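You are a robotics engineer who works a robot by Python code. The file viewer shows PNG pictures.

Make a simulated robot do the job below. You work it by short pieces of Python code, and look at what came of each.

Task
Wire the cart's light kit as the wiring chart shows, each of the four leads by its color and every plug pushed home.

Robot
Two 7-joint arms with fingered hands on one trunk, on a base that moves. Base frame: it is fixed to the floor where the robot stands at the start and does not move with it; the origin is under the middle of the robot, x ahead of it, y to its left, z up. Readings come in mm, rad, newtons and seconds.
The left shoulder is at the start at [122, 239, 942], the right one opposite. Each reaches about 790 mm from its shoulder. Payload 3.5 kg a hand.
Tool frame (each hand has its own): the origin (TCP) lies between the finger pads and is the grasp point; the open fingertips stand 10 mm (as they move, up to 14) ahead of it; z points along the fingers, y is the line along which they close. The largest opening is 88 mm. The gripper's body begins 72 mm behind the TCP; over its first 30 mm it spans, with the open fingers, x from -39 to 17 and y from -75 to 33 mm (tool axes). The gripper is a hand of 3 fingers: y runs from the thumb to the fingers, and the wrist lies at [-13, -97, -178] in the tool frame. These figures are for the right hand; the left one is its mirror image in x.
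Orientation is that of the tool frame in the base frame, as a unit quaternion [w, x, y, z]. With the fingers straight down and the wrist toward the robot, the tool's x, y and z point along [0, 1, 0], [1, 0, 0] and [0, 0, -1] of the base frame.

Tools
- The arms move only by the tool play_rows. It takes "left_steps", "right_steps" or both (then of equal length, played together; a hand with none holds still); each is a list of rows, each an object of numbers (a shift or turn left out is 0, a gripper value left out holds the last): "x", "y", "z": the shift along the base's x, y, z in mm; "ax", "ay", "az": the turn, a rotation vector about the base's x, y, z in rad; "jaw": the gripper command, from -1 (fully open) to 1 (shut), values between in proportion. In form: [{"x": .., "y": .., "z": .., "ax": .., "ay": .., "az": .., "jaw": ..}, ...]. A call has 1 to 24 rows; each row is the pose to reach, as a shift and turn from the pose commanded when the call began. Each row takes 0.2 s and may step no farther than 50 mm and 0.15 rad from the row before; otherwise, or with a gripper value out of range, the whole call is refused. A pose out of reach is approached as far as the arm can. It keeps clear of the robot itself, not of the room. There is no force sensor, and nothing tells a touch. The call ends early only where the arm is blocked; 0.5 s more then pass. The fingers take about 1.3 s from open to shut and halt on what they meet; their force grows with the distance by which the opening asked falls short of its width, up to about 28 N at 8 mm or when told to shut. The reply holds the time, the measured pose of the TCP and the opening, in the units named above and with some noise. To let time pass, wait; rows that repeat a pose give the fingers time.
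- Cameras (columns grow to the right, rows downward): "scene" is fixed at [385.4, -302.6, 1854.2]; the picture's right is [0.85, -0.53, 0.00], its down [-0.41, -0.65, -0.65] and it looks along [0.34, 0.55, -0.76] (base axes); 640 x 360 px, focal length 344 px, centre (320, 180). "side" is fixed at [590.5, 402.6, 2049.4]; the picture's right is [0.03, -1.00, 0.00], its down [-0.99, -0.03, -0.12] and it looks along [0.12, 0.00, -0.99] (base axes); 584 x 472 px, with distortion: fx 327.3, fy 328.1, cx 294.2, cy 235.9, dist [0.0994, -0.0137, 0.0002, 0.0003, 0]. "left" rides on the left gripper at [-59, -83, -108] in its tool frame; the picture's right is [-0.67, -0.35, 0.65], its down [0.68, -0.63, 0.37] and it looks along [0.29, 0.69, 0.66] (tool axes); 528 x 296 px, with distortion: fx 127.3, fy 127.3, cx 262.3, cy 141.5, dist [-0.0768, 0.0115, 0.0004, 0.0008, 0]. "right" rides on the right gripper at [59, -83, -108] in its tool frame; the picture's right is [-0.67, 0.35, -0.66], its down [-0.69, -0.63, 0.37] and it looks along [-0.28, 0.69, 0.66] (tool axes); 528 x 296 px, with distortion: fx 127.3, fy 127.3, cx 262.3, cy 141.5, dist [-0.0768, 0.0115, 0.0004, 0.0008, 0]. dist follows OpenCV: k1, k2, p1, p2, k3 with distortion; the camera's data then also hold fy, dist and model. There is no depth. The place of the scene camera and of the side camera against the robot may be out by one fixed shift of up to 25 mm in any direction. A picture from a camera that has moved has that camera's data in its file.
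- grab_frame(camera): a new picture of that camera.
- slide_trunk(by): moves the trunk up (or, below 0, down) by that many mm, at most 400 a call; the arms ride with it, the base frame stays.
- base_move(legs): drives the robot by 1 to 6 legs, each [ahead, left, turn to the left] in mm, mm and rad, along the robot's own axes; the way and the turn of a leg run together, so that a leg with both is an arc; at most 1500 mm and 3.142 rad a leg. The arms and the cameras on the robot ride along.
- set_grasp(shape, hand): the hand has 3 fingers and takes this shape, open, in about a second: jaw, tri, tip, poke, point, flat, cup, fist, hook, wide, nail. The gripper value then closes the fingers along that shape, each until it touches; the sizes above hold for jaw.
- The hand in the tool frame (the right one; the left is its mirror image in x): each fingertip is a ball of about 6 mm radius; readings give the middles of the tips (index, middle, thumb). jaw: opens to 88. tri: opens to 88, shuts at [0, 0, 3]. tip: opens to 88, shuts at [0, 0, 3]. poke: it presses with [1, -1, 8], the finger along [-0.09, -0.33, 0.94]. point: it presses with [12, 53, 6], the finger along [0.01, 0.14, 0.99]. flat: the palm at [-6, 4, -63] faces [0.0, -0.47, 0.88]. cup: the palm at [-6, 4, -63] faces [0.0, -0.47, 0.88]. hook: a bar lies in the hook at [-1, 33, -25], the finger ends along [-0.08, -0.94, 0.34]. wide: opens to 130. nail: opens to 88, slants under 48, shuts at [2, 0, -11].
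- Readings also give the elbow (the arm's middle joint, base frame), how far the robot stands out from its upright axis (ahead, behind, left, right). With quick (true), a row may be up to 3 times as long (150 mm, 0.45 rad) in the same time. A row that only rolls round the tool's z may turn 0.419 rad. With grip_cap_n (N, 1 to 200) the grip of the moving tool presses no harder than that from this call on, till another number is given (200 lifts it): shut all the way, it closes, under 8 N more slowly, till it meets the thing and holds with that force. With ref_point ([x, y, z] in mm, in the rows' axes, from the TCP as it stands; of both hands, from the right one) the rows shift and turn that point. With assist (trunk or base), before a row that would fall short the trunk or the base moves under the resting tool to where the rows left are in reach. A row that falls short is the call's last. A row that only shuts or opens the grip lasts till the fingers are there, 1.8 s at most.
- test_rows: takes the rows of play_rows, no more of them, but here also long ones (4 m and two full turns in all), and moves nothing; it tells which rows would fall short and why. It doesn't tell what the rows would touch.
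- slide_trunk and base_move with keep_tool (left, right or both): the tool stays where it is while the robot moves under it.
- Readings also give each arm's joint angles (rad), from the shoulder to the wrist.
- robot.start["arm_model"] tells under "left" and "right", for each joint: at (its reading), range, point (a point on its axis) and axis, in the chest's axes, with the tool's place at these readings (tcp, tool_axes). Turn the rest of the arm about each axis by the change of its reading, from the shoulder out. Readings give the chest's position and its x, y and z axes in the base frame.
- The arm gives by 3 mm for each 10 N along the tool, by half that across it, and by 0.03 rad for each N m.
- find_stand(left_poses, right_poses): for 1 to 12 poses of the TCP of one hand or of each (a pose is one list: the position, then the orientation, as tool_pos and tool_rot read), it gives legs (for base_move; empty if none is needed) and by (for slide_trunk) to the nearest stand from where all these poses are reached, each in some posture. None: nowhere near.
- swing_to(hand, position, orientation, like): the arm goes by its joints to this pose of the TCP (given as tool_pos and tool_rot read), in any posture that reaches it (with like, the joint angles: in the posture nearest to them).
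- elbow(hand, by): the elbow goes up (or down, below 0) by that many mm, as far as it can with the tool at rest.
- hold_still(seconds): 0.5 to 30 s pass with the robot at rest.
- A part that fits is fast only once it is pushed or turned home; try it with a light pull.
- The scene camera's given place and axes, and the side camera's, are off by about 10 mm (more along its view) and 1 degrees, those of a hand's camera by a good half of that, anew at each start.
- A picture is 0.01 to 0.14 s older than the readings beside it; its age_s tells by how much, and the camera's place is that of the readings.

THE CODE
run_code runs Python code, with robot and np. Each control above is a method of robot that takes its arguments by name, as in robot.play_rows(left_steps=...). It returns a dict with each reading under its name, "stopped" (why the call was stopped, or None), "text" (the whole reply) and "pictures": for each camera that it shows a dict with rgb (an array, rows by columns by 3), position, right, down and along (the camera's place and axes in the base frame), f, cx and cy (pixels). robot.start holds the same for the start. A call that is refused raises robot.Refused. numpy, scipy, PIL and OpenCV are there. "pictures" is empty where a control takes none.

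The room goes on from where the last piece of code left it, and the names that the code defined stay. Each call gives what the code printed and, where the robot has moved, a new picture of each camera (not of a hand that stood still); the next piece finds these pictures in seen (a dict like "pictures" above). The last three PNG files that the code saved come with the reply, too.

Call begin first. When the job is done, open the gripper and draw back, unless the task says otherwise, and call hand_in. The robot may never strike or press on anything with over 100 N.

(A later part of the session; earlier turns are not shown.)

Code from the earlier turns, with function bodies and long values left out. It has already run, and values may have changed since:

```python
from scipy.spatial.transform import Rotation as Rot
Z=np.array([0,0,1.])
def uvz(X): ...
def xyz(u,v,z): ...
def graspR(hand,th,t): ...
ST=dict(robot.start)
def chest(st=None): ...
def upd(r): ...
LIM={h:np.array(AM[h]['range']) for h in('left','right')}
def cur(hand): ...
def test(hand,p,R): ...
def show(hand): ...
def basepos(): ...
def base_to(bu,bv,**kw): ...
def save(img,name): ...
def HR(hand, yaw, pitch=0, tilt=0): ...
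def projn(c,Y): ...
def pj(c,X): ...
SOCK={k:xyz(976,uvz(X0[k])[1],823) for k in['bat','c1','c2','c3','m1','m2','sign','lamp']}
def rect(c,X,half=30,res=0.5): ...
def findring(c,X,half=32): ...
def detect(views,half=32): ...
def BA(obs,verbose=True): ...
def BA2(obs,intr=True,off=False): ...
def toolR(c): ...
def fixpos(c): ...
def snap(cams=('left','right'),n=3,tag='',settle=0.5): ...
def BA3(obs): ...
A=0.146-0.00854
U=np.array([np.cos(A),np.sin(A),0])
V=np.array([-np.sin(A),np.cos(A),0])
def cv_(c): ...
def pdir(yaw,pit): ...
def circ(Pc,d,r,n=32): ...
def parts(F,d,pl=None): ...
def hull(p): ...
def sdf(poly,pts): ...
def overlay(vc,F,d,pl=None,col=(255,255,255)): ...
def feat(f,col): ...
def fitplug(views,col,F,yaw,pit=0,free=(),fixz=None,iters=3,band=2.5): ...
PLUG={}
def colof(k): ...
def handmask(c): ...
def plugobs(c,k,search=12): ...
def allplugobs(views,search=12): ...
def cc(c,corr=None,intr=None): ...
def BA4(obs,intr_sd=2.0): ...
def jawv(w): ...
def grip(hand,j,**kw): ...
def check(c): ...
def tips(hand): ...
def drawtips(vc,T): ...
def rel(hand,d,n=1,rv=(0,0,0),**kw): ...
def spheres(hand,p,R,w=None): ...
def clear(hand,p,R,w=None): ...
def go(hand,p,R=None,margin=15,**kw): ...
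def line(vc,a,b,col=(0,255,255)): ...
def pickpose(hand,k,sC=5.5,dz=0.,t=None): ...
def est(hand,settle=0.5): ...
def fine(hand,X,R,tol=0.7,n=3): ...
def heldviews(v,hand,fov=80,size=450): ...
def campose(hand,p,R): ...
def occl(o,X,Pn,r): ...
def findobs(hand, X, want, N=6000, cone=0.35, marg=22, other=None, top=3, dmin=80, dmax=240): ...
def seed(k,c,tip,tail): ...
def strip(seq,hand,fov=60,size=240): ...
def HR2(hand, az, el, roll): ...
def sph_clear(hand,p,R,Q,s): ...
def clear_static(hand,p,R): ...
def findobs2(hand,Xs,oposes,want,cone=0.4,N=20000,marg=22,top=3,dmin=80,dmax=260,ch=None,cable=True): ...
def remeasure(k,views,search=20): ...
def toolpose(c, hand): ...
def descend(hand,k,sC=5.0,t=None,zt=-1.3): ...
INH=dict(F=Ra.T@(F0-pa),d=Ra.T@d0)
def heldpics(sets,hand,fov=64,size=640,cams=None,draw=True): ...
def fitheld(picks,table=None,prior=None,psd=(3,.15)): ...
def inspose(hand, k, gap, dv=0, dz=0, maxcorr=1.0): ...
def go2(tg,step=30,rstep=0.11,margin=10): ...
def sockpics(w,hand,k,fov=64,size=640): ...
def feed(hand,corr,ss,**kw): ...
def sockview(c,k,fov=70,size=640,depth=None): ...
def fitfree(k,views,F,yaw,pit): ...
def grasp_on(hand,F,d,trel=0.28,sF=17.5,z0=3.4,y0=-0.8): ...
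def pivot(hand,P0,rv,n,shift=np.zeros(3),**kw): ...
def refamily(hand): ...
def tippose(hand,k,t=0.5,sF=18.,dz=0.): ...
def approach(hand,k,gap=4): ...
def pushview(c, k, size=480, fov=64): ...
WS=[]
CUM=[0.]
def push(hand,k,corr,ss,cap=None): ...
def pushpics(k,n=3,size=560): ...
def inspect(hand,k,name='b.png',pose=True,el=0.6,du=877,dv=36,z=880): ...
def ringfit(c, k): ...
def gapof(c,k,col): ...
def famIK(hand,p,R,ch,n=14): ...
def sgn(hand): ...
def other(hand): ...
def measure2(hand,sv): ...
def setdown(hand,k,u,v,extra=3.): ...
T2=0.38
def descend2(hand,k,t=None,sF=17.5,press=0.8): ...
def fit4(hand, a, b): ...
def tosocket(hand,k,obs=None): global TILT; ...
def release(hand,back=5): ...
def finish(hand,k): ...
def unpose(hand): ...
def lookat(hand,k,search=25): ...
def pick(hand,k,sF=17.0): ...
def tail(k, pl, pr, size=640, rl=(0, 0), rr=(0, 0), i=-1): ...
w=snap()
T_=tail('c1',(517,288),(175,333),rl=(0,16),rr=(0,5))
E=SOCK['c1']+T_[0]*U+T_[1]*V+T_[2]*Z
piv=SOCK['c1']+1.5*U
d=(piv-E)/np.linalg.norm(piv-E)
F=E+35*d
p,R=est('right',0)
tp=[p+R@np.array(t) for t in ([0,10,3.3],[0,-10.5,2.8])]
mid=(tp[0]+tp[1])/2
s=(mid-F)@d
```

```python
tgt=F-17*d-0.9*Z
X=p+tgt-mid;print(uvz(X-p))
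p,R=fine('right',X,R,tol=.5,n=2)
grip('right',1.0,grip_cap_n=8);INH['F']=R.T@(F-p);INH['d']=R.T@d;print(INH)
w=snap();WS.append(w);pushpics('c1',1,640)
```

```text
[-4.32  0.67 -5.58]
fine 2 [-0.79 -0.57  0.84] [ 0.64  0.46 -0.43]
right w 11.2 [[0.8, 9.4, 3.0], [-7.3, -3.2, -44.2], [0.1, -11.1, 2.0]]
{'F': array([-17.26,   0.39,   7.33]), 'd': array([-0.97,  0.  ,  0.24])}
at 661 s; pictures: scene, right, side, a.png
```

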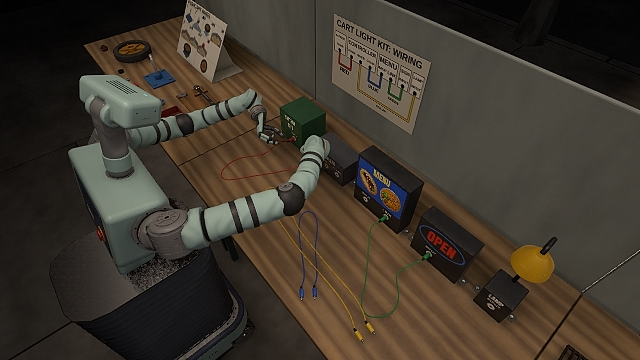

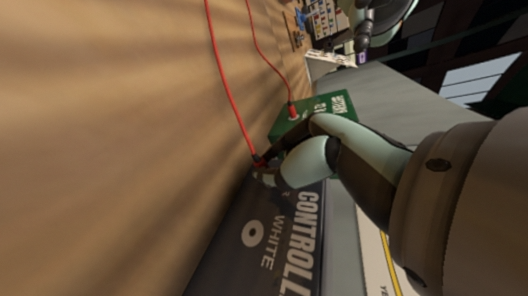

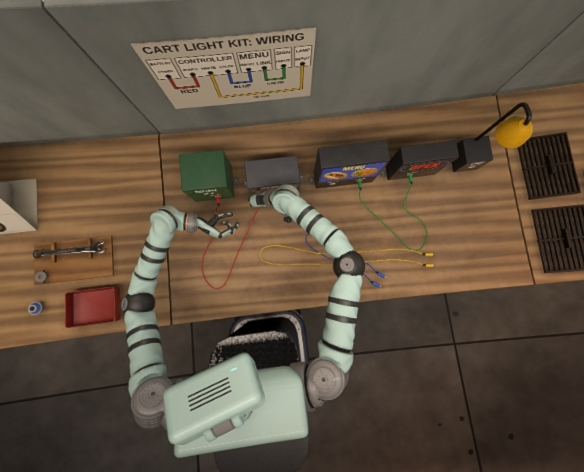

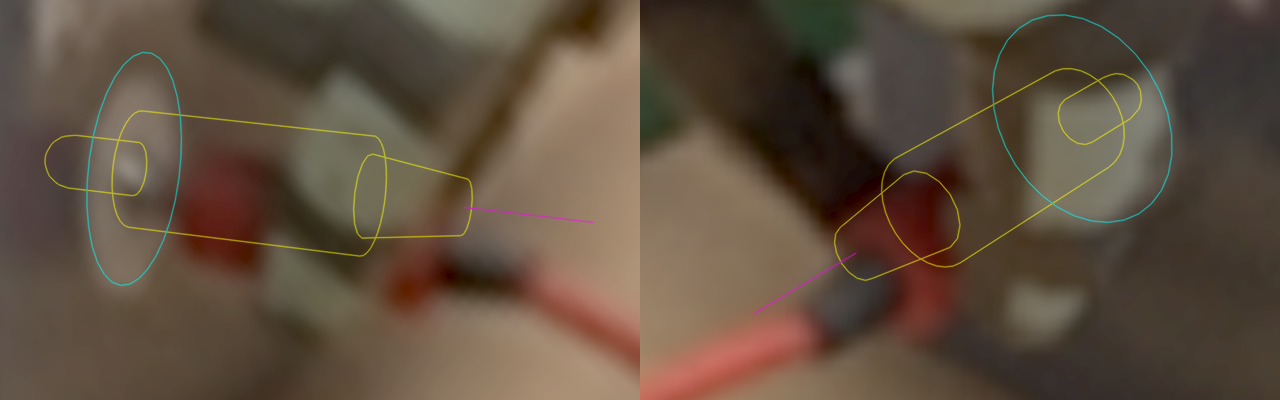

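```python
T_=tail('c1',(522,283),(185,325),rl=(0,16),rr=(0,3))
rv=np.cross(d,U)*0.45;p,R=cur('right');corr=-(T_[1]*V+T_[2]*Z)*24/42
print(uvz(corr),clear('right',p+corr+10*U,Rot.from_rotvec(rv).as_matrix()@R))
rel('right',corr+0.5*U,3,rv);p,R=est('right',0);INH['d']=R.T@U;INH['F']=R.T@(SOCK['c1']-5.7*U-p);CUM[0]=9
push('right','c1',0*Z,(1,2),cap=12);pushpics('c1',1,640)
```

```text
tail uvz [-40.4  -0.6  -5.3] res [-5. -5. -3.  5.]
[0.   0.33 3.02] (-1.6134611828098286, 'ctl')
t 663.0 cum 11 tip [6.57 1.31 0.18] w 9.9 [2.0, 10.5, 2.7] [1.6, -9.9, 2.7] chest 49.0
at 663 s; pictures: scene, right, side, a.png
```

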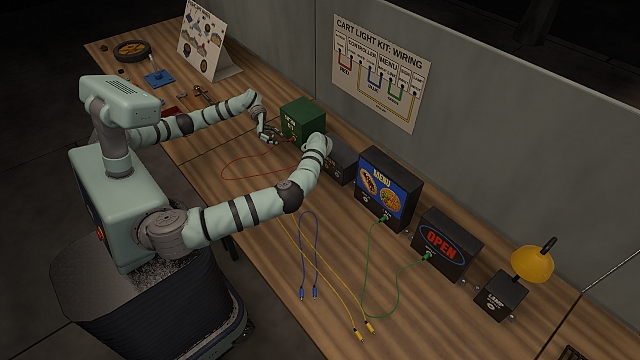

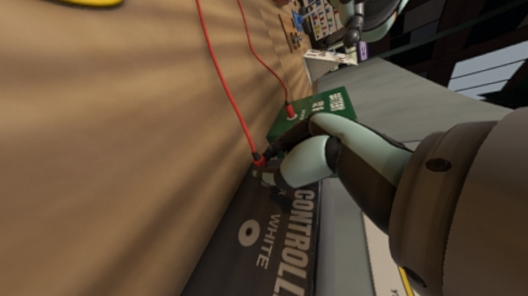

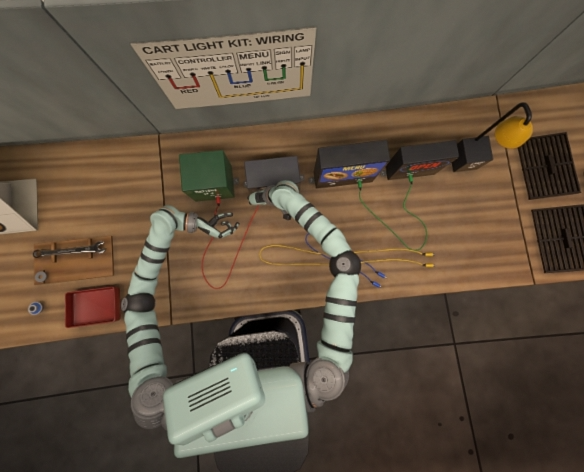

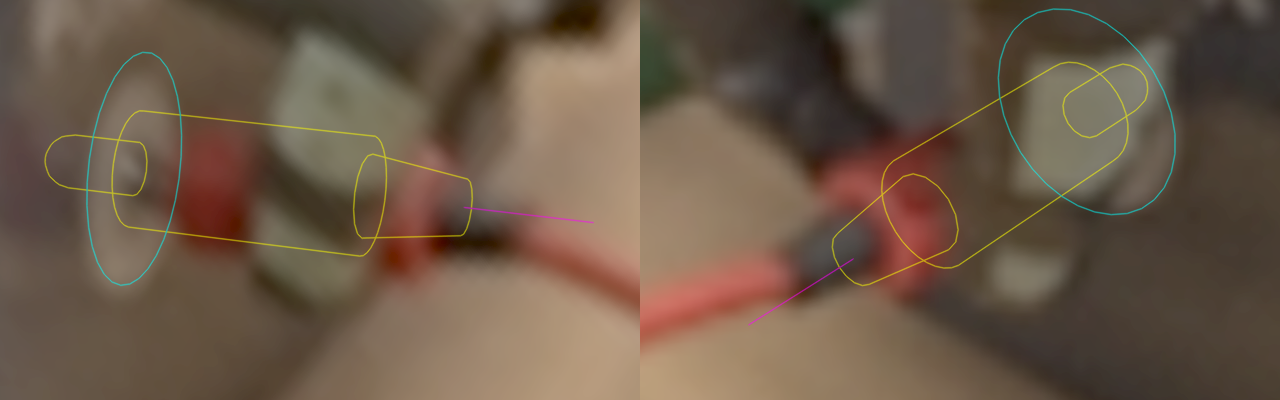

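```python
T_=tail('c1',(512,236),(150,272),rl=(0,16),rr=(0,3))
p,R=cur('right');R2=Rot.from_rotvec(-rv*1.3).as_matrix()@R;print(clear('right',p+9*U,R),clear('right',p+9*U,R2))
corr=-(T_[1]*V+T_[2]*Z)*0.7;print(uvz(corr))
rel('right',corr,2,-rv*1.3);INH['d']=cur('right')[1].T@U
push('right','c1',0*Z,(1,2.5,4),cap=20);pushpics('c1',1,640)
```

```text
tail uvz [-40.5   2.7   0.4] res [-1. -1. -1.  1.]
(-3.0300333012023657, 'ctl') (-3.0232746441960217, 'ctl')
[-0.   -1.9  -0.25]
t 665.3 cum 15 tip [ 7.88 -1.36  1.23] w 8.3 [1.1, 9.8, 3.4] [0.7, -9.6, 2.2] chest 48.7
at 665 s; pictures: scene, right, side, a.png
```

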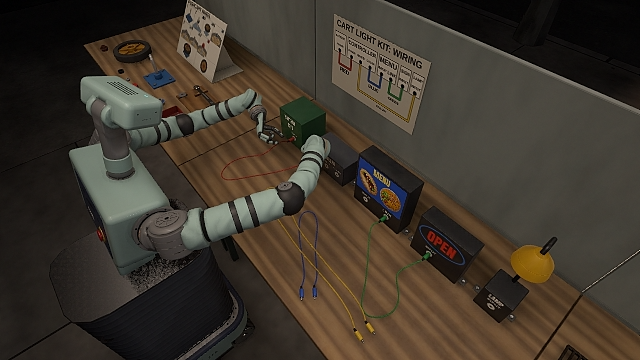

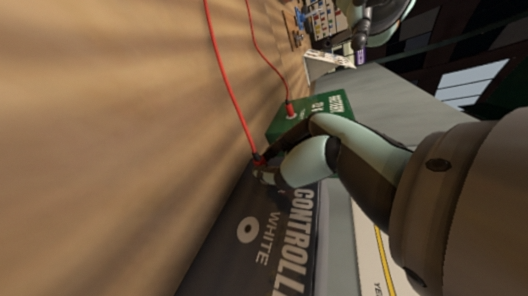

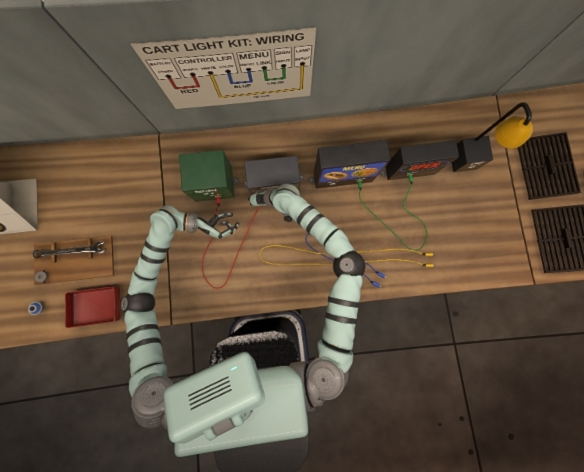

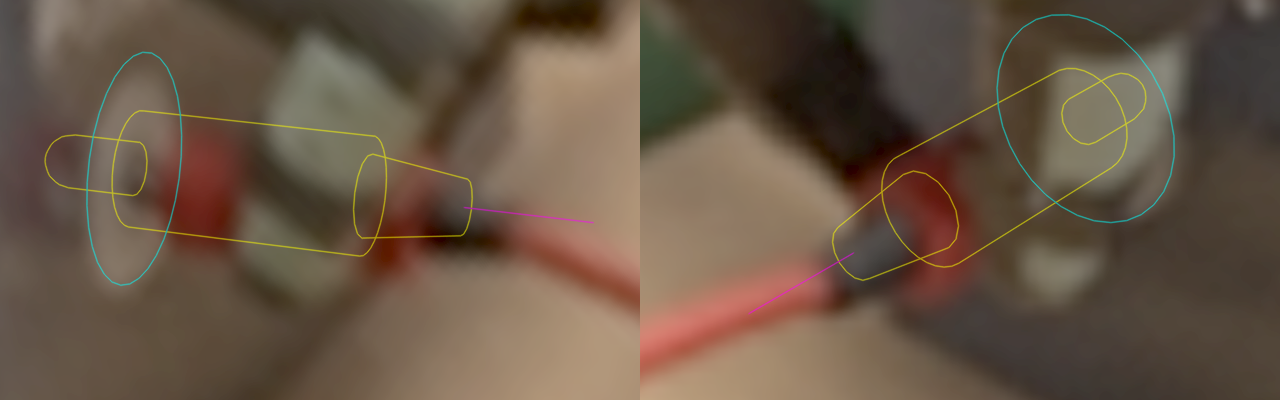

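```python
T_=tail('c1',(503,232),(190,275),rl=(0,16),rr=(0,0))
push('right','c1',-(T_[1]*V)*0.4-0.2*Z,(2,4),cap=22);pushpics('c1',1,640)
```

```text
tail uvz [-38.7  -0.6  -0.5] res [-1. -1. -1.  1.]
t 666.5 cum 19 tip [12.13 -0.69  0.45] w 8.0 [1.7, 10.4, 2.8] [2.2, -8.9, 1.5] chest 48.7
at 666 s; pictures: scene, right, side, a.png
```

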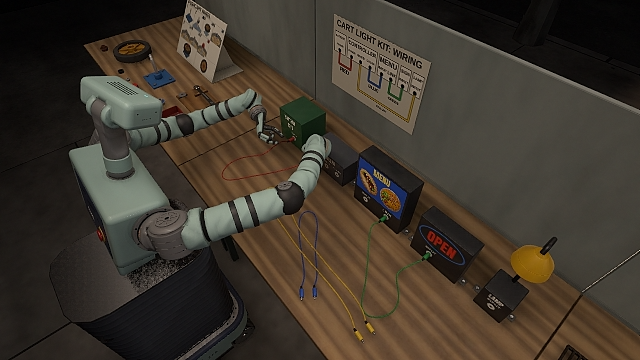

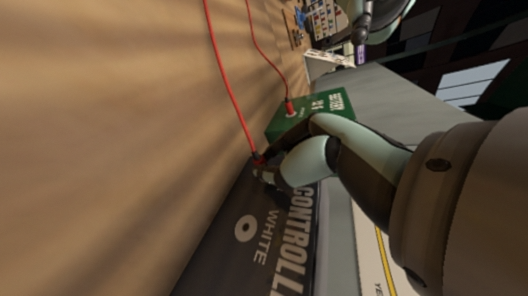

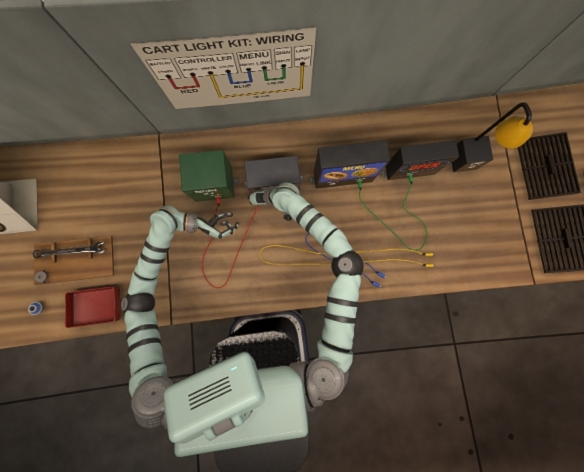

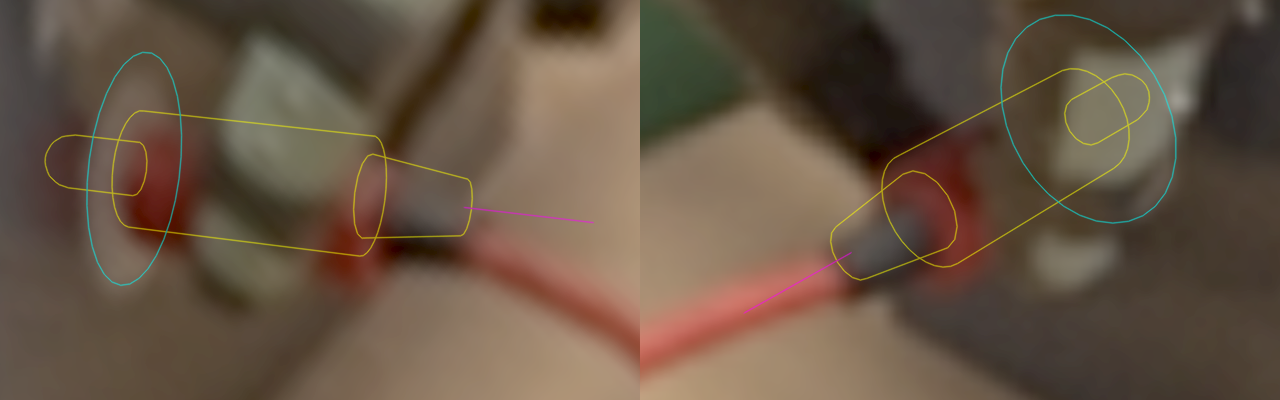

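```python
push('right','c1',0*Z,(1.2,2.5),cap=22)
finish('right','c1')
```

```text
t 667.8 cum 21.5 tip [14.5  -0.72  1.61] w 8.0 [1.7, 10.4, 2.8] [2.2, -8.9, 1.5] chest 48.4
right w 21.6 [[-0.1, 18.4, 3.7], [-8.4, -3.1, -41.6], [-0.6, -18.3, 2.8]]
right uvz [830.57 279.02 930.9 ] q [ 2.27  1.4  -2.12  1.96  1.8  -0.55  0.04] elb [ 537.26   42.99 1210.4 ] w 20.8
   err 1.1 mm 0.003 rad
left uvz [877.32 379.06 880.4 ] q [ 1.53  0.21 -0.68  0.69  2.35 -1.68 -2.26] elb [653.07 683.86 993.8 ] w 28.2
   err 0.9 mm 0.007 rad
cam [-50.18 103.51  61.9 ]
c1 ring shift [2.74 0.09] 46 -0.85 edges [-36.44 -25.64   2.94] cam [-57.68  98.87  62.41]
at 675 s; pictures: scene, right, left, side, a.png, b.png
```

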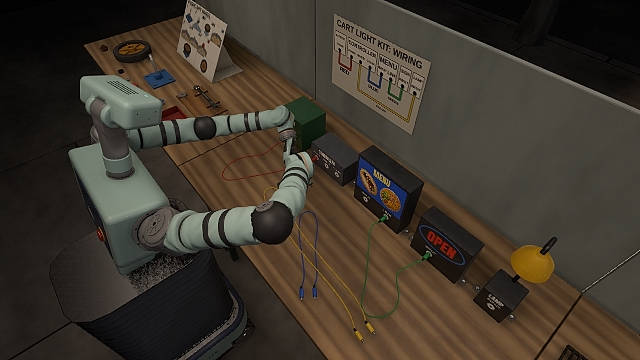

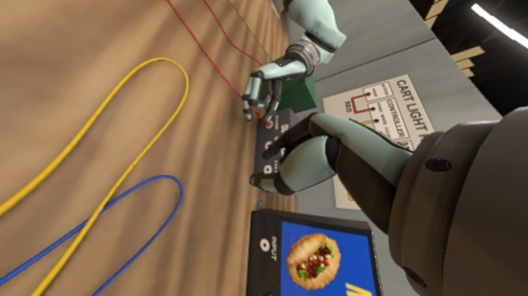

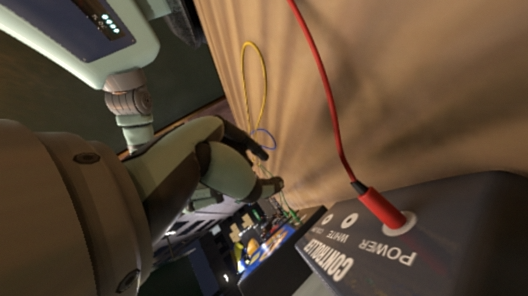

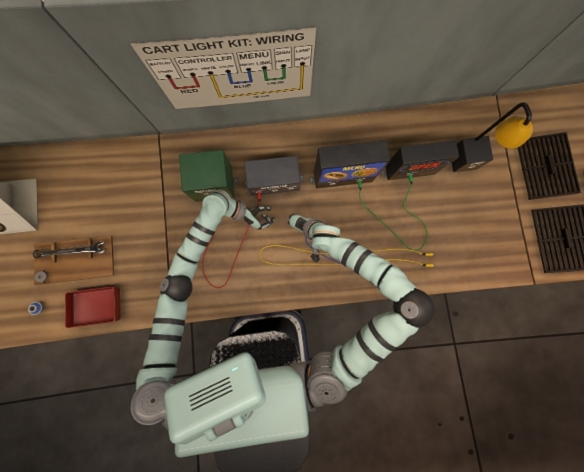

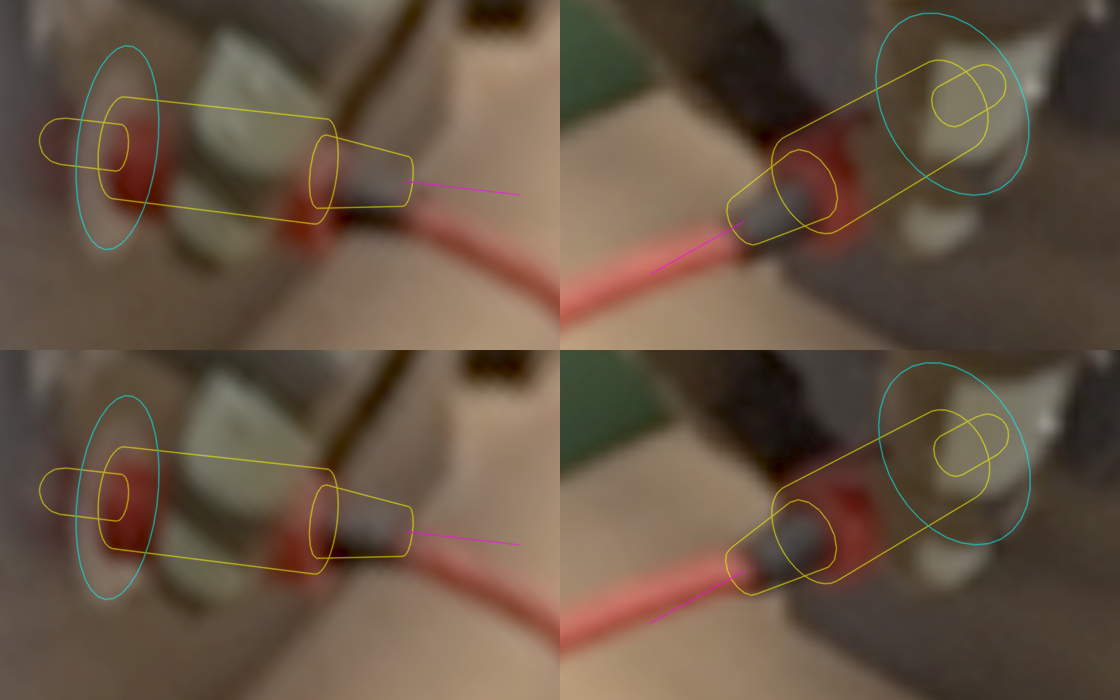

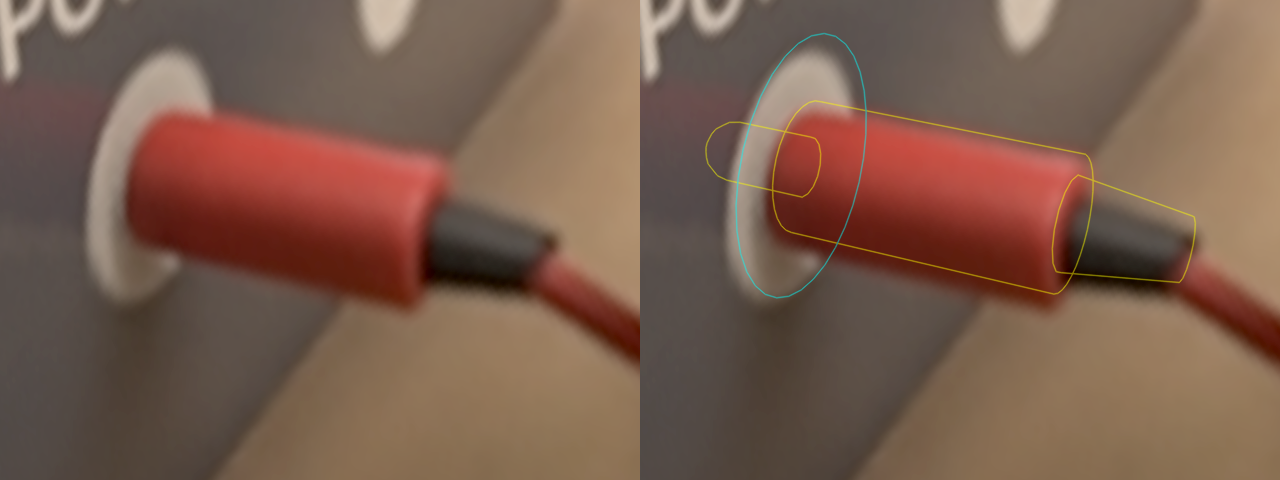

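```python
go('left',xyz(850,470,965),HR2('left',1.5,0.3,-1.2))
go('right',xyz(810,235,930),HR('right',1.0,0.0,0.3))
go('left',xyz(895,424,965),HR2('left',1.33,.12,-.9))
base_to(132,60);show('left');show('right')
for k in ('ye1','ye2'): print(k,uvz(PLUG[k]['C2']),PLUG[k]['yaw']-A)
X,R=tippose('right','ye1',T2);print(clear('right',X+45*Z,R),clear('right',X+10*Z,R),test('right',X+45*Z,R))
```

```text
left uvz [849.23 469.36 964.1 ] q [ 1.22  0.59 -0.55  1.42  2.4  -1.28 -1.77] elb [621.61 824.3  946.1 ] w 28.2
   err 1.3 mm 0.005 rad
right uvz [811.47 235.12 928.4 ] q [ 2.26  1.56 -2.11  2.01  1.86 -0.6  -0.09] elb [ 500.15   13.39 1201.  ] w 20.8
   err 2.2 mm 0.010 rad
left uvz [894.11 425.29 965.9 ] q [ 1.21  0.44 -0.53  1.29  2.29 -0.95 -1.72] elb [626.07 779.16 925.1 ] w 28.2
   err 1.8 mm 0.008 rad
base [130.26  62.24  -0.  ]
left uvz [763.5  -8.8 965.1] q [ 1.21  0.44 -0.53  1.29  2.3  -0.95 -1.72] elb [495.23 350.75 925.3 ] w 28.2
right uvz [ 676.54 -198.07  930.6 ] q [ 2.26  1.56 -2.11  2.02  1.86 -0.61 -0.08] elb [ 362.95 -415.76 1196.5 ] w 20.8
ye1 [ 674.91 -180.27  809.24] -1.6967061642006154
ye2 [ 635.25 -174.91  809.02] -1.6996612788851924
(41.84539765293516, 'table') (6.845397652935162, 'table') every row is in reach
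right fingertips at the last pose, as now bent (base frame): [[711.0, -83.0, 851.0], [689.0, -73.0, 894.0], [675.0, -83.0, 851.0]]
at 682 s; pictures: scene, right, left, side
```

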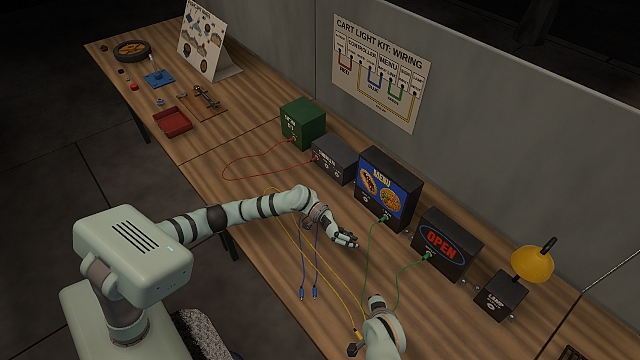

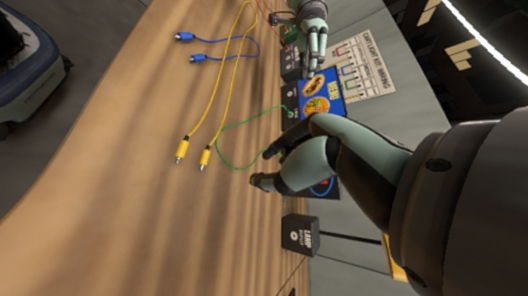

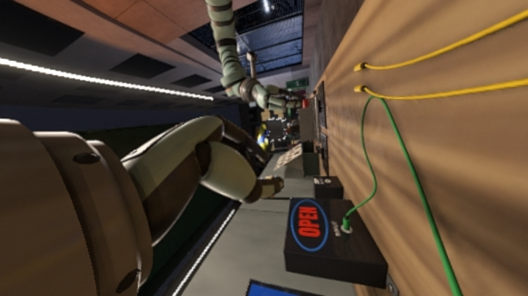

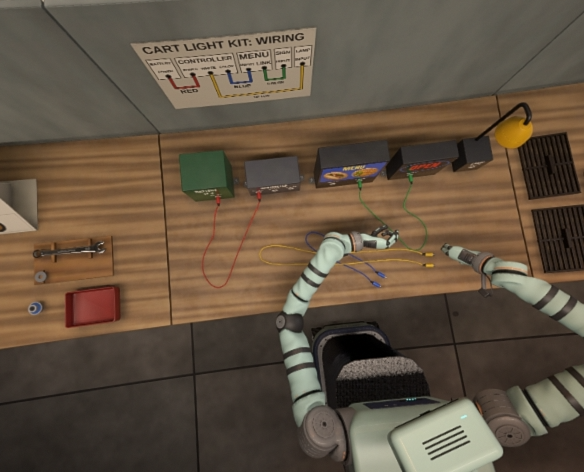

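```python
v=lookat('right','ye1',25);show('right')
```

```text
right uvz [ 676.34 -174.73  855.6 ] q [ 2.14  1.07 -2.08  2.04  1.44 -1.47  2.  ] elb [ 473.31 -314.93 1193.6 ] w 20.8
   err 0.5 mm 0.007 rad
ye1 2 views [ 674.51 -180.65  807.7 ] yaw -1.693 e 0.17 moved [-0.4  -0.38 -1.54] 0.004
right uvz [ 676.41 -174.94  855.9 ] q [ 2.14  1.07 -2.08  2.04  1.44 -1.47  2.  ] elb [ 470.18 -317.83 1192.8 ] w 20.8
at 686 s; pictures: scene, right, side, a.png
```

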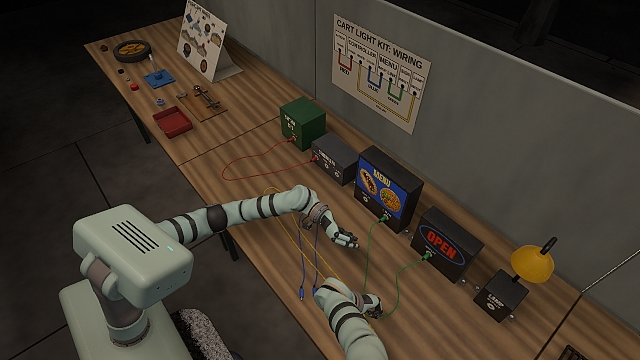

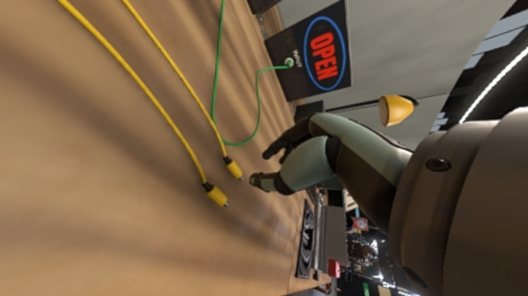

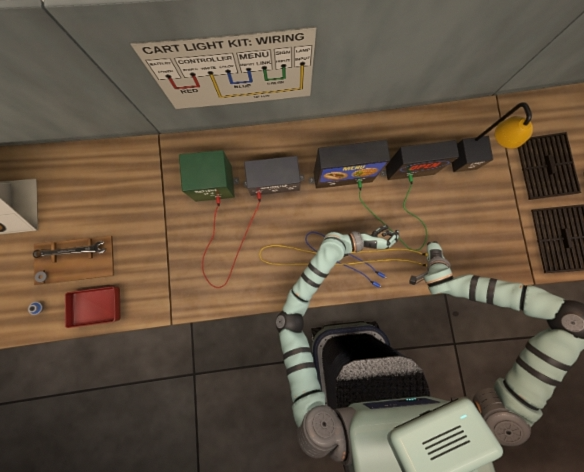

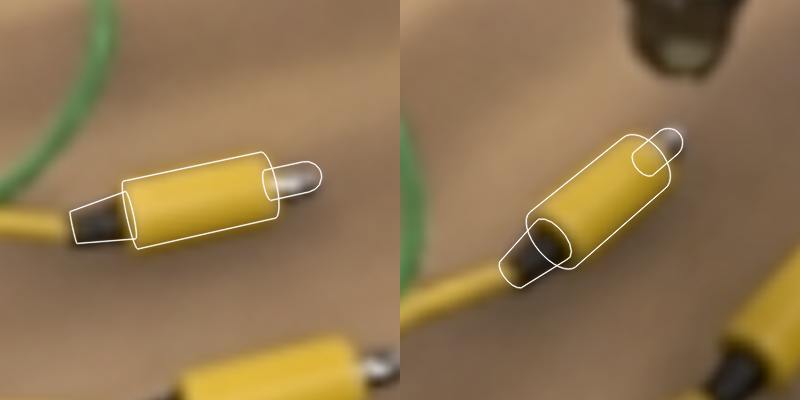

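```python
def pick2(hand,k,sF=17.5,roll=0.04):
    X,R=descend2(hand,k,sF=sF);d=pdir(PLUG[k]['yaw'],0)
    rel(hand,-0.3*Z,2,(roll if hand=='right' else -roll)*d)
    grip(hand,1.0,grip_cap_n=2);upd(robot.hold_still(seconds=0.5));rel(hand,-1.2*Z,1)
    w2=snap((hand,));print([round(uvz(t)[2],1) for t in tips(hand)],ST[hand+'_fingertips'],ST[hand+'_grip_width'])
    rel(hand,15*Z,3,grip_cap_n=2.6);w3=snap((hand,));print(ST['time'],ST[hand+'_fingertips'],ST[hand+'_grip_width'])
    return np.hstack([heldpics([w],hand,size=560) for w in (w2,w3)])
save(pick2('right','ye1'),'a.png')
```

```text
fine 0 [-0.12  0.02  0.02] [ 4.55 -1.69  2.56]
fine 2 [ 0.27 -0.58 -0.38] [-2.91  2.07  1.75]
at [ 0.36 -0.7   0.2 ] [806.6  849.89 807.63]
right w 4.2 [[0.6, 8.2, 4.0], [-6.8, -3.2, -41.2], [-0.8, -13.3, 2.9]]
[np.float64(807.4), np.float64(851.5), np.float64(808.3)] [[0.6, 8.2, 4.0], [-6.4, -2.8, -41.2], [-1.5, -13.9, 2.9]] 4.9
696.5 [[0.6, 8.2, 4.0], [-7.0, -3.4, -44.3], [0.7, -14.0, 3.1]] 4.8
at 696 s; pictures: scene, right, side, a.png
```

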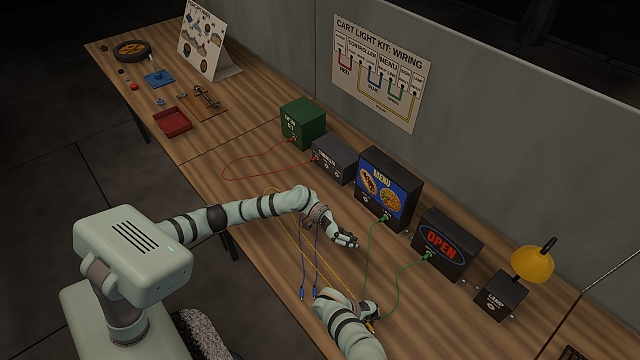

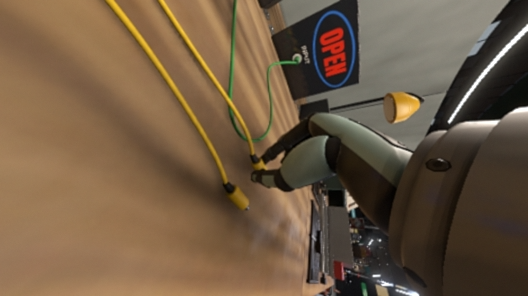

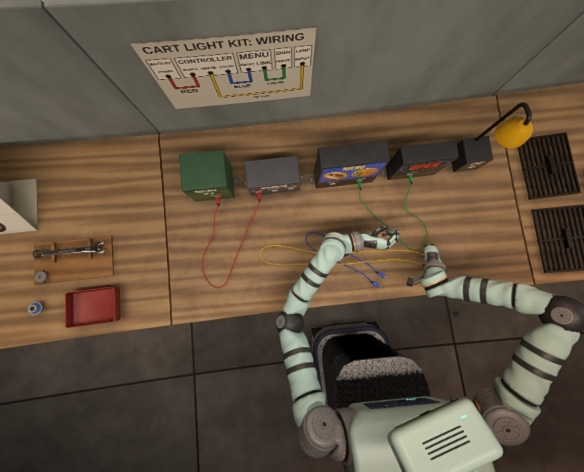

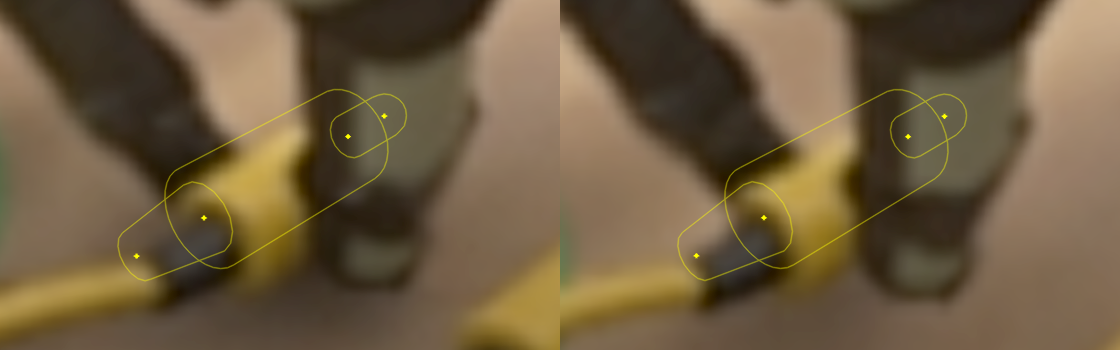

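```python
bu,bv,_=basepos();sv=uvz(SOCK['c2'])[1]
go('right',xyz(715,-145,843),graspR('right',A-0.85,T2),step=22,rstep=.12,margin=8,quiet=True)
go('right',xyz(bu+570,bv-117,848),graspR('right',A,T2),step=22,rstep=.12,margin=8)
print(ST['right_fingertips'])
base_to(260,sv+76);print(ST['time'],ST['right_fingertips'])
va,vb=measure2('right',sv)
```

```text
right uvz [700.61 -52.5  845.8 ] q [ 2.38  0.85 -2.57  1.79  0.78  0.33  0.44] elb [ 481.29 -252.13 1233.1 ] w 6.7
   err 3.0 mm 0.004 rad
[[0.6, 8.2, 4.0], [-7.0, -3.4, -44.3], [-0.8, -13.1, 2.1]]
base [262.02 428.74  -0.  ]
703.0 [[0.6, 8.2, 4.0], [-7.0, -3.4, -44.3], [-0.8, -13.1, 2.1]]
705.5 6.7 [[0.6, 8.2, 4.0], [-7.0, -3.4, -44.3], [-0.8, -13.1, 2.1]]
right uvz [793.95 341.23 855.5 ] q [ 2.32  0.86 -2.44  1.73  0.12  0.66  0.54] elb [ 620.06  103.71 1224.7 ] w 6.7
left uvz [895.67 350.47 965.8 ] q [ 1.22  0.45 -0.53  1.3   2.29 -0.94 -1.7 ] elb [634.14 714.14 922.1 ] w 28.2
at 705 s; pictures: scene, right, left, side, a.png
```

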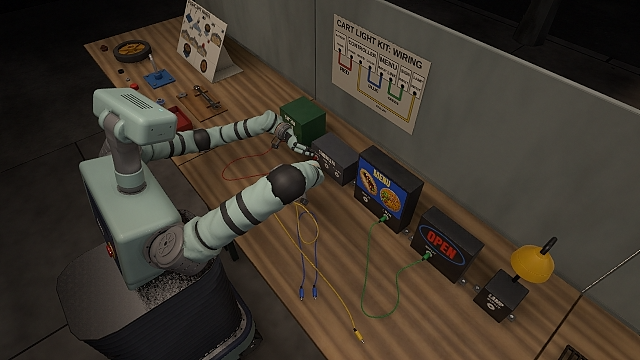

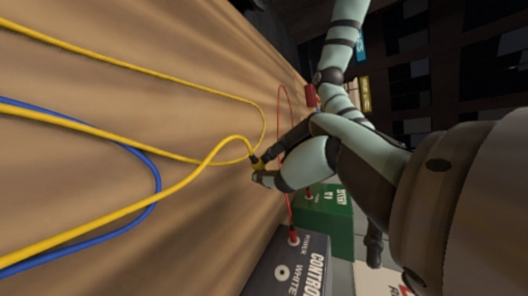

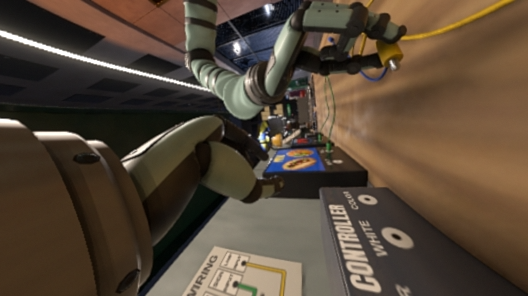

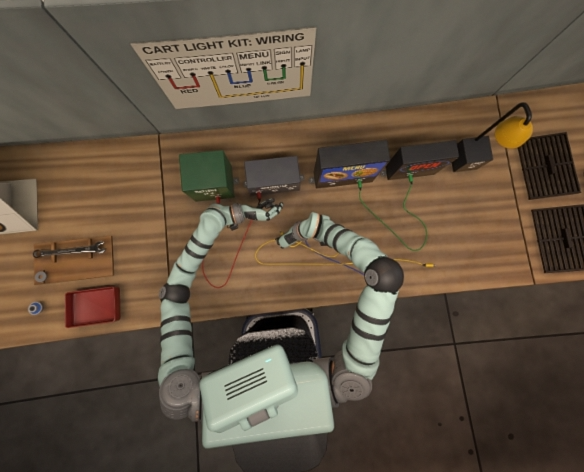

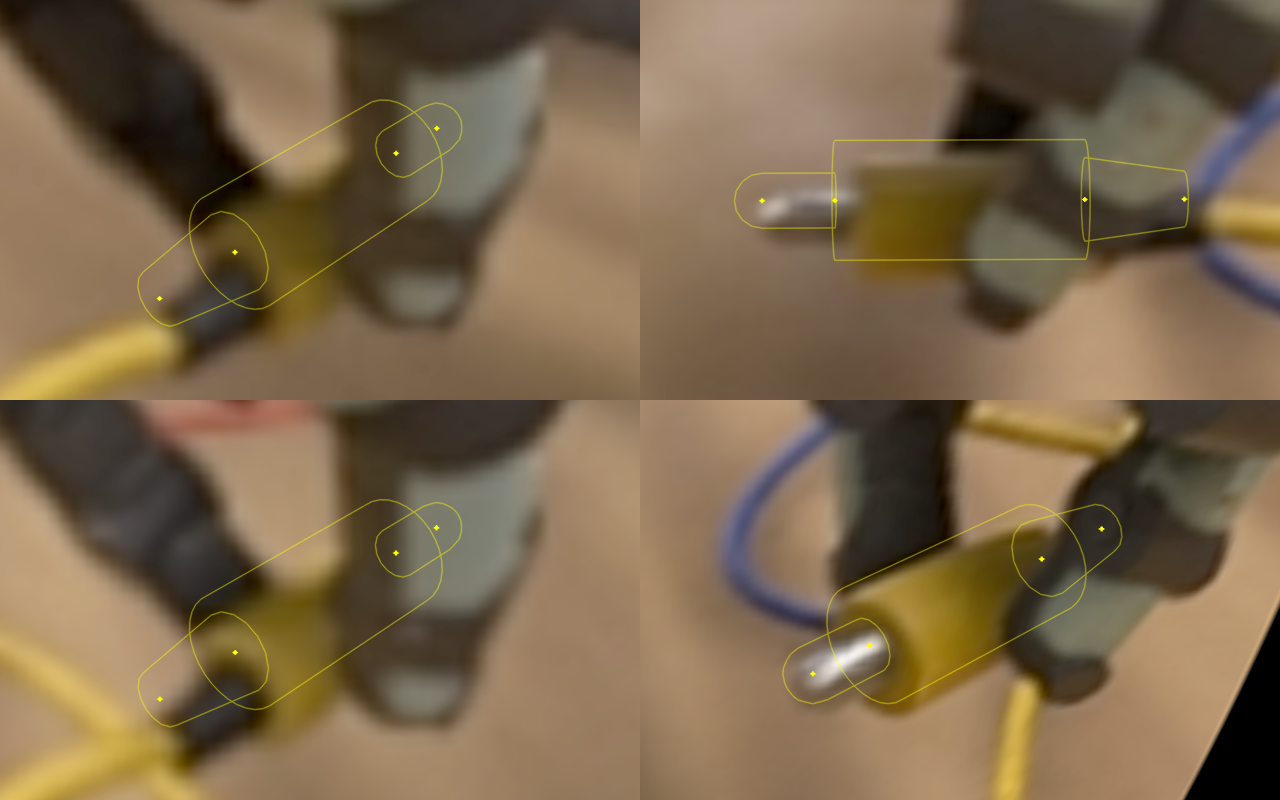

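```python
fit4('right',[(180,343),(255,290),(778,212),(855,214),(1203,216)],[(180,747),(255,692),(820,680),(874,655)])
print(LIM['right'].T)
TILT=T2;Xi,Ri=inspose('right','c2',-20);print(uvz(Xi));print(test('right',Xi,Ri))
```

```text
F [-13.01  -1.54  10.35] d [-0.936, 0.069, 0.344] sd [0.34 0.54 0.32 0.02 0.02] res [-0.2   0.46 -0.77  0.37  0.17  0.21 -0.68 -0.28 -1.24 -0.83 -0.15  0.11 -0.73  0.19  0.09  0.12 -0.23 -0.42  0.74 -0.41  0.43  0.18 -0.46]
[[-1.15 -0.4  -2.57  0.03 -2.86 -2.86 -3.  ]
 [ 2.97  2.57  2.57  2.51  2.86  2.86  3.  ]]
[964.58 356.95 850.51]
every row is in reach
right fingertips at the last pose, as now bent (base frame): [[908.0, 496.0, 845.0], [899.0, 484.0, 893.0], [910.0, 475.0, 848.0]]
at 705 s; pictures: scene, side
```

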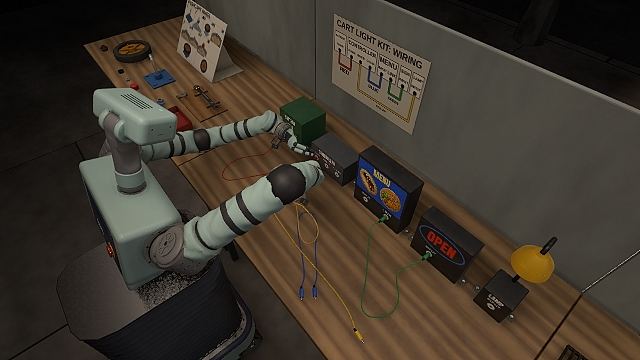

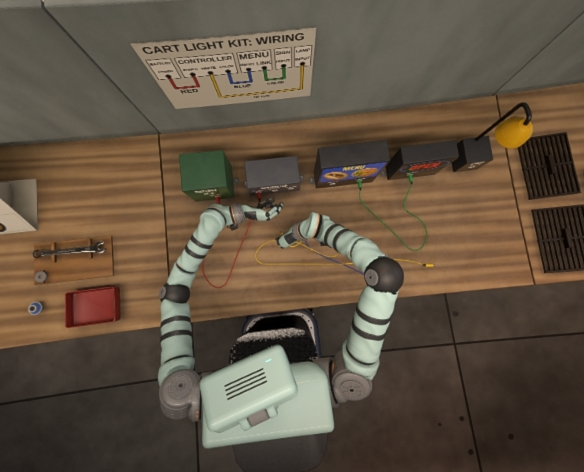

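```python
tosocket('right','c2');print(ST['right_fingertips'])
```

```text
[919.58 356.95 850.51] [-0.    0.03 -0.07]
left uvz [858.41 438.71 948.9 ] q [ 1.15  0.59 -0.43  1.33  2.55 -1.56 -2.07] elb [620.68 761.33 928.3 ] w 28.2
right uvz [834.84 329.61 851.8 ] q [ 2.31  0.87 -2.43  1.77  0.35  0.21  0.99] elb [ 616.15  101.02 1224.2 ] w 8.0
right uvz [927.73 356.74 850.9 ] q [ 2.23  0.65 -2.42  1.31  0.17  0.48  1.13] elb [ 647.73  158.54 1184.6 ] w 7.1
   err 5.2 mm 0.006 rad
710.9 7.1
right uvz [939.92 357.27 848.5 ] q [ 2.15  0.64 -2.36  1.2   0.06  0.54  1.18] elb [ 654.48  160.63 1169.6 ] w 7.1
tip-socket [-3.75 -0.33 -1.82] dir [ 1.   -0.    0.01]
[[1.2, 8.0, 3.8], [-7.0, -3.4, -44.3], [-0.7, -13.2, 1.7]]
at 711 s; pictures: scene, right, left, side, a.png
```

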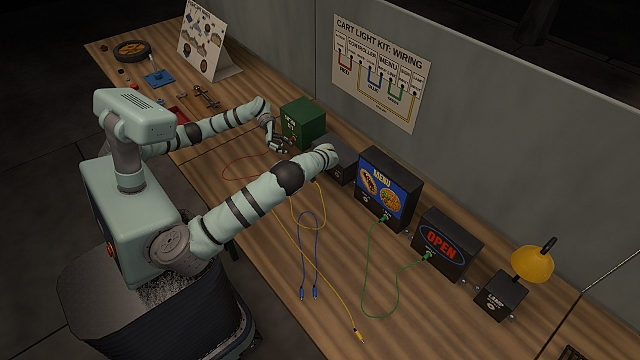

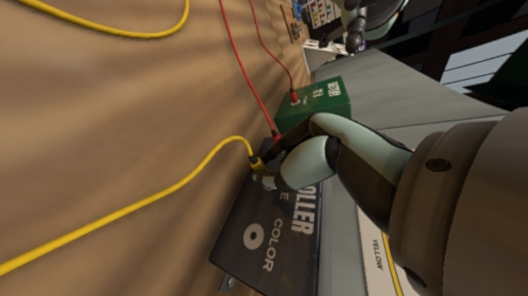

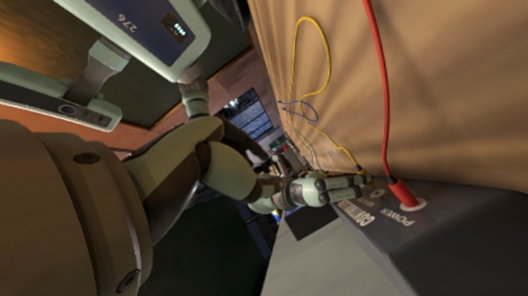

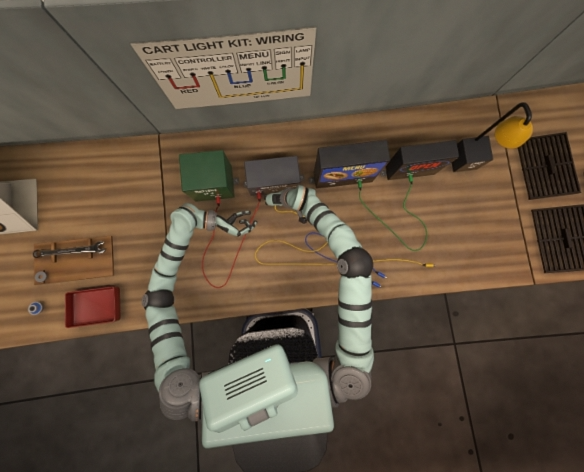

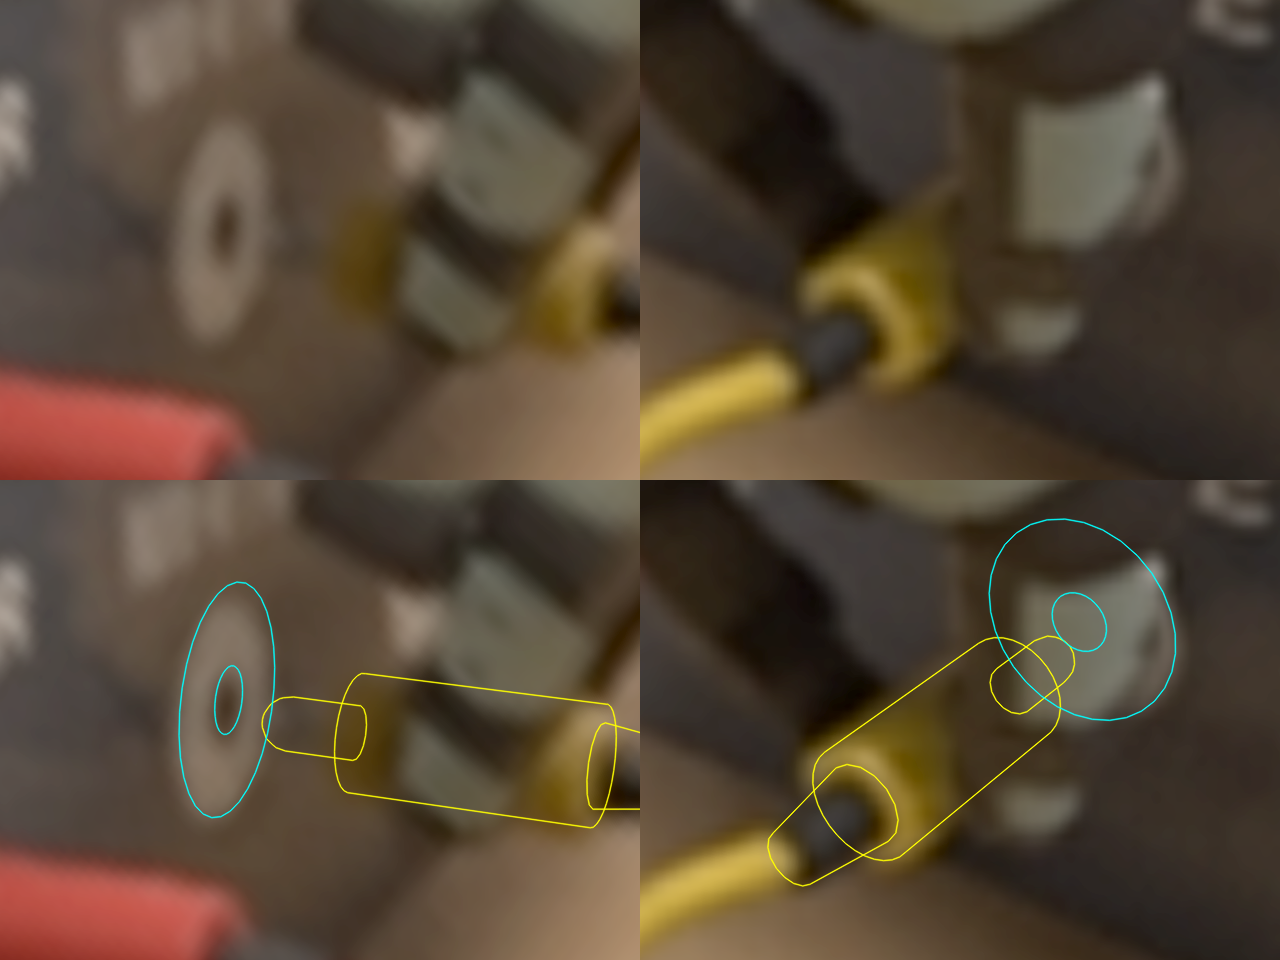

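```python
push('right','c2',0.3*V+1.7*Z,(0,0,2.5,5,7,8),cap=3.5)
pushpics('c2',1,640)
```

```text
t 713.2 cum 8 tip [3.8  0.15 0.95] w 6.1 [0.6, 7.9, 4.2] [0.0, -13.4, 2.7] chest 50.4
at 713 s; pictures: scene, right, side, a.png
```

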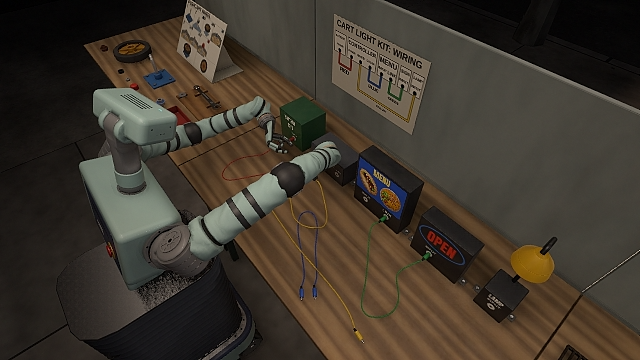

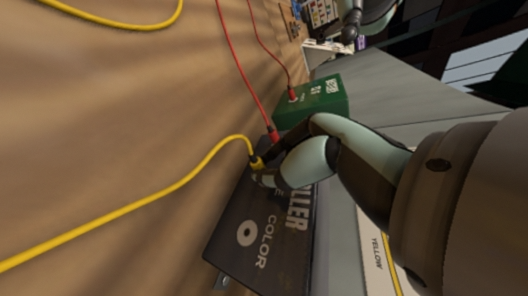

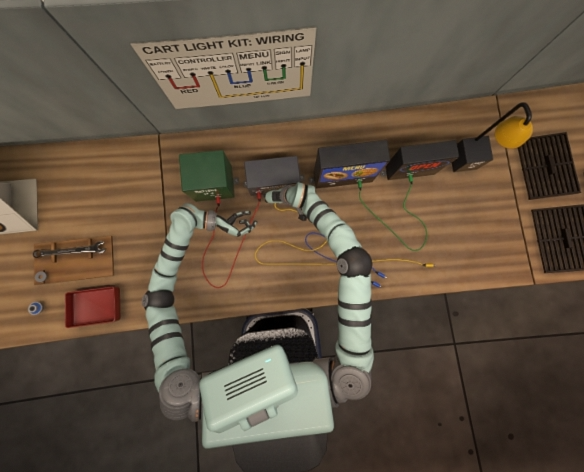

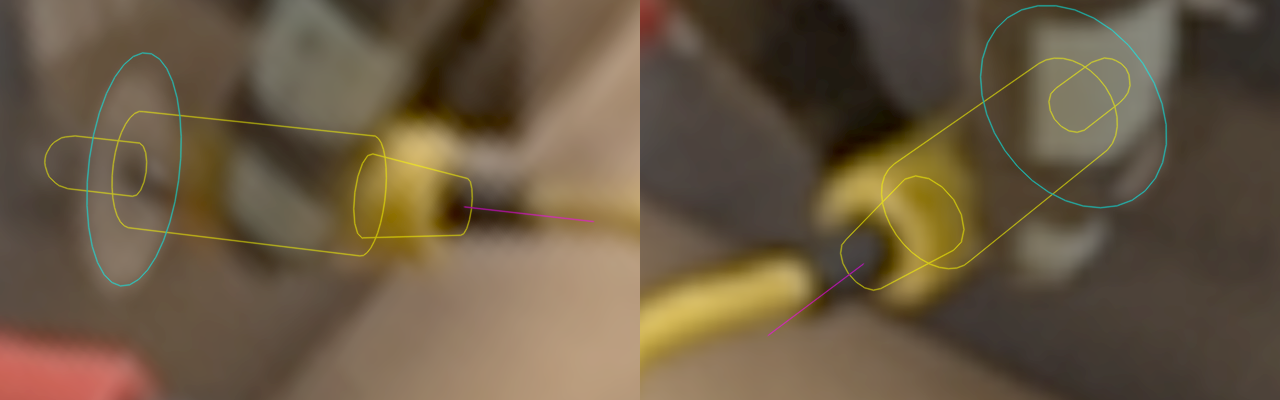

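```python
T_=tail('c2',(525,205),(167,277),rl=(-3,12),rr=(0,5))
corr=-(T_[1]*V+T_[2]*Z)*0.65-0.3*Z;print(uvz(corr))
push('right','c2',corr,(0,1,2.5),cap=8);pushpics('c2',1,640)
```

```text
tail uvz [-41.6   0.9   2.5] res [-1. -1. -0.  1.]
[ 0.   -0.61 -1.93]
t 714.8 cum 10.5 tip [ 5.4  -0.13 -1.48] w 5.1 [1.0, 6.3, 3.9] [0.0, -13.4, 2.7] chest 50.2
at 715 s; pictures: scene, side, a.png
```

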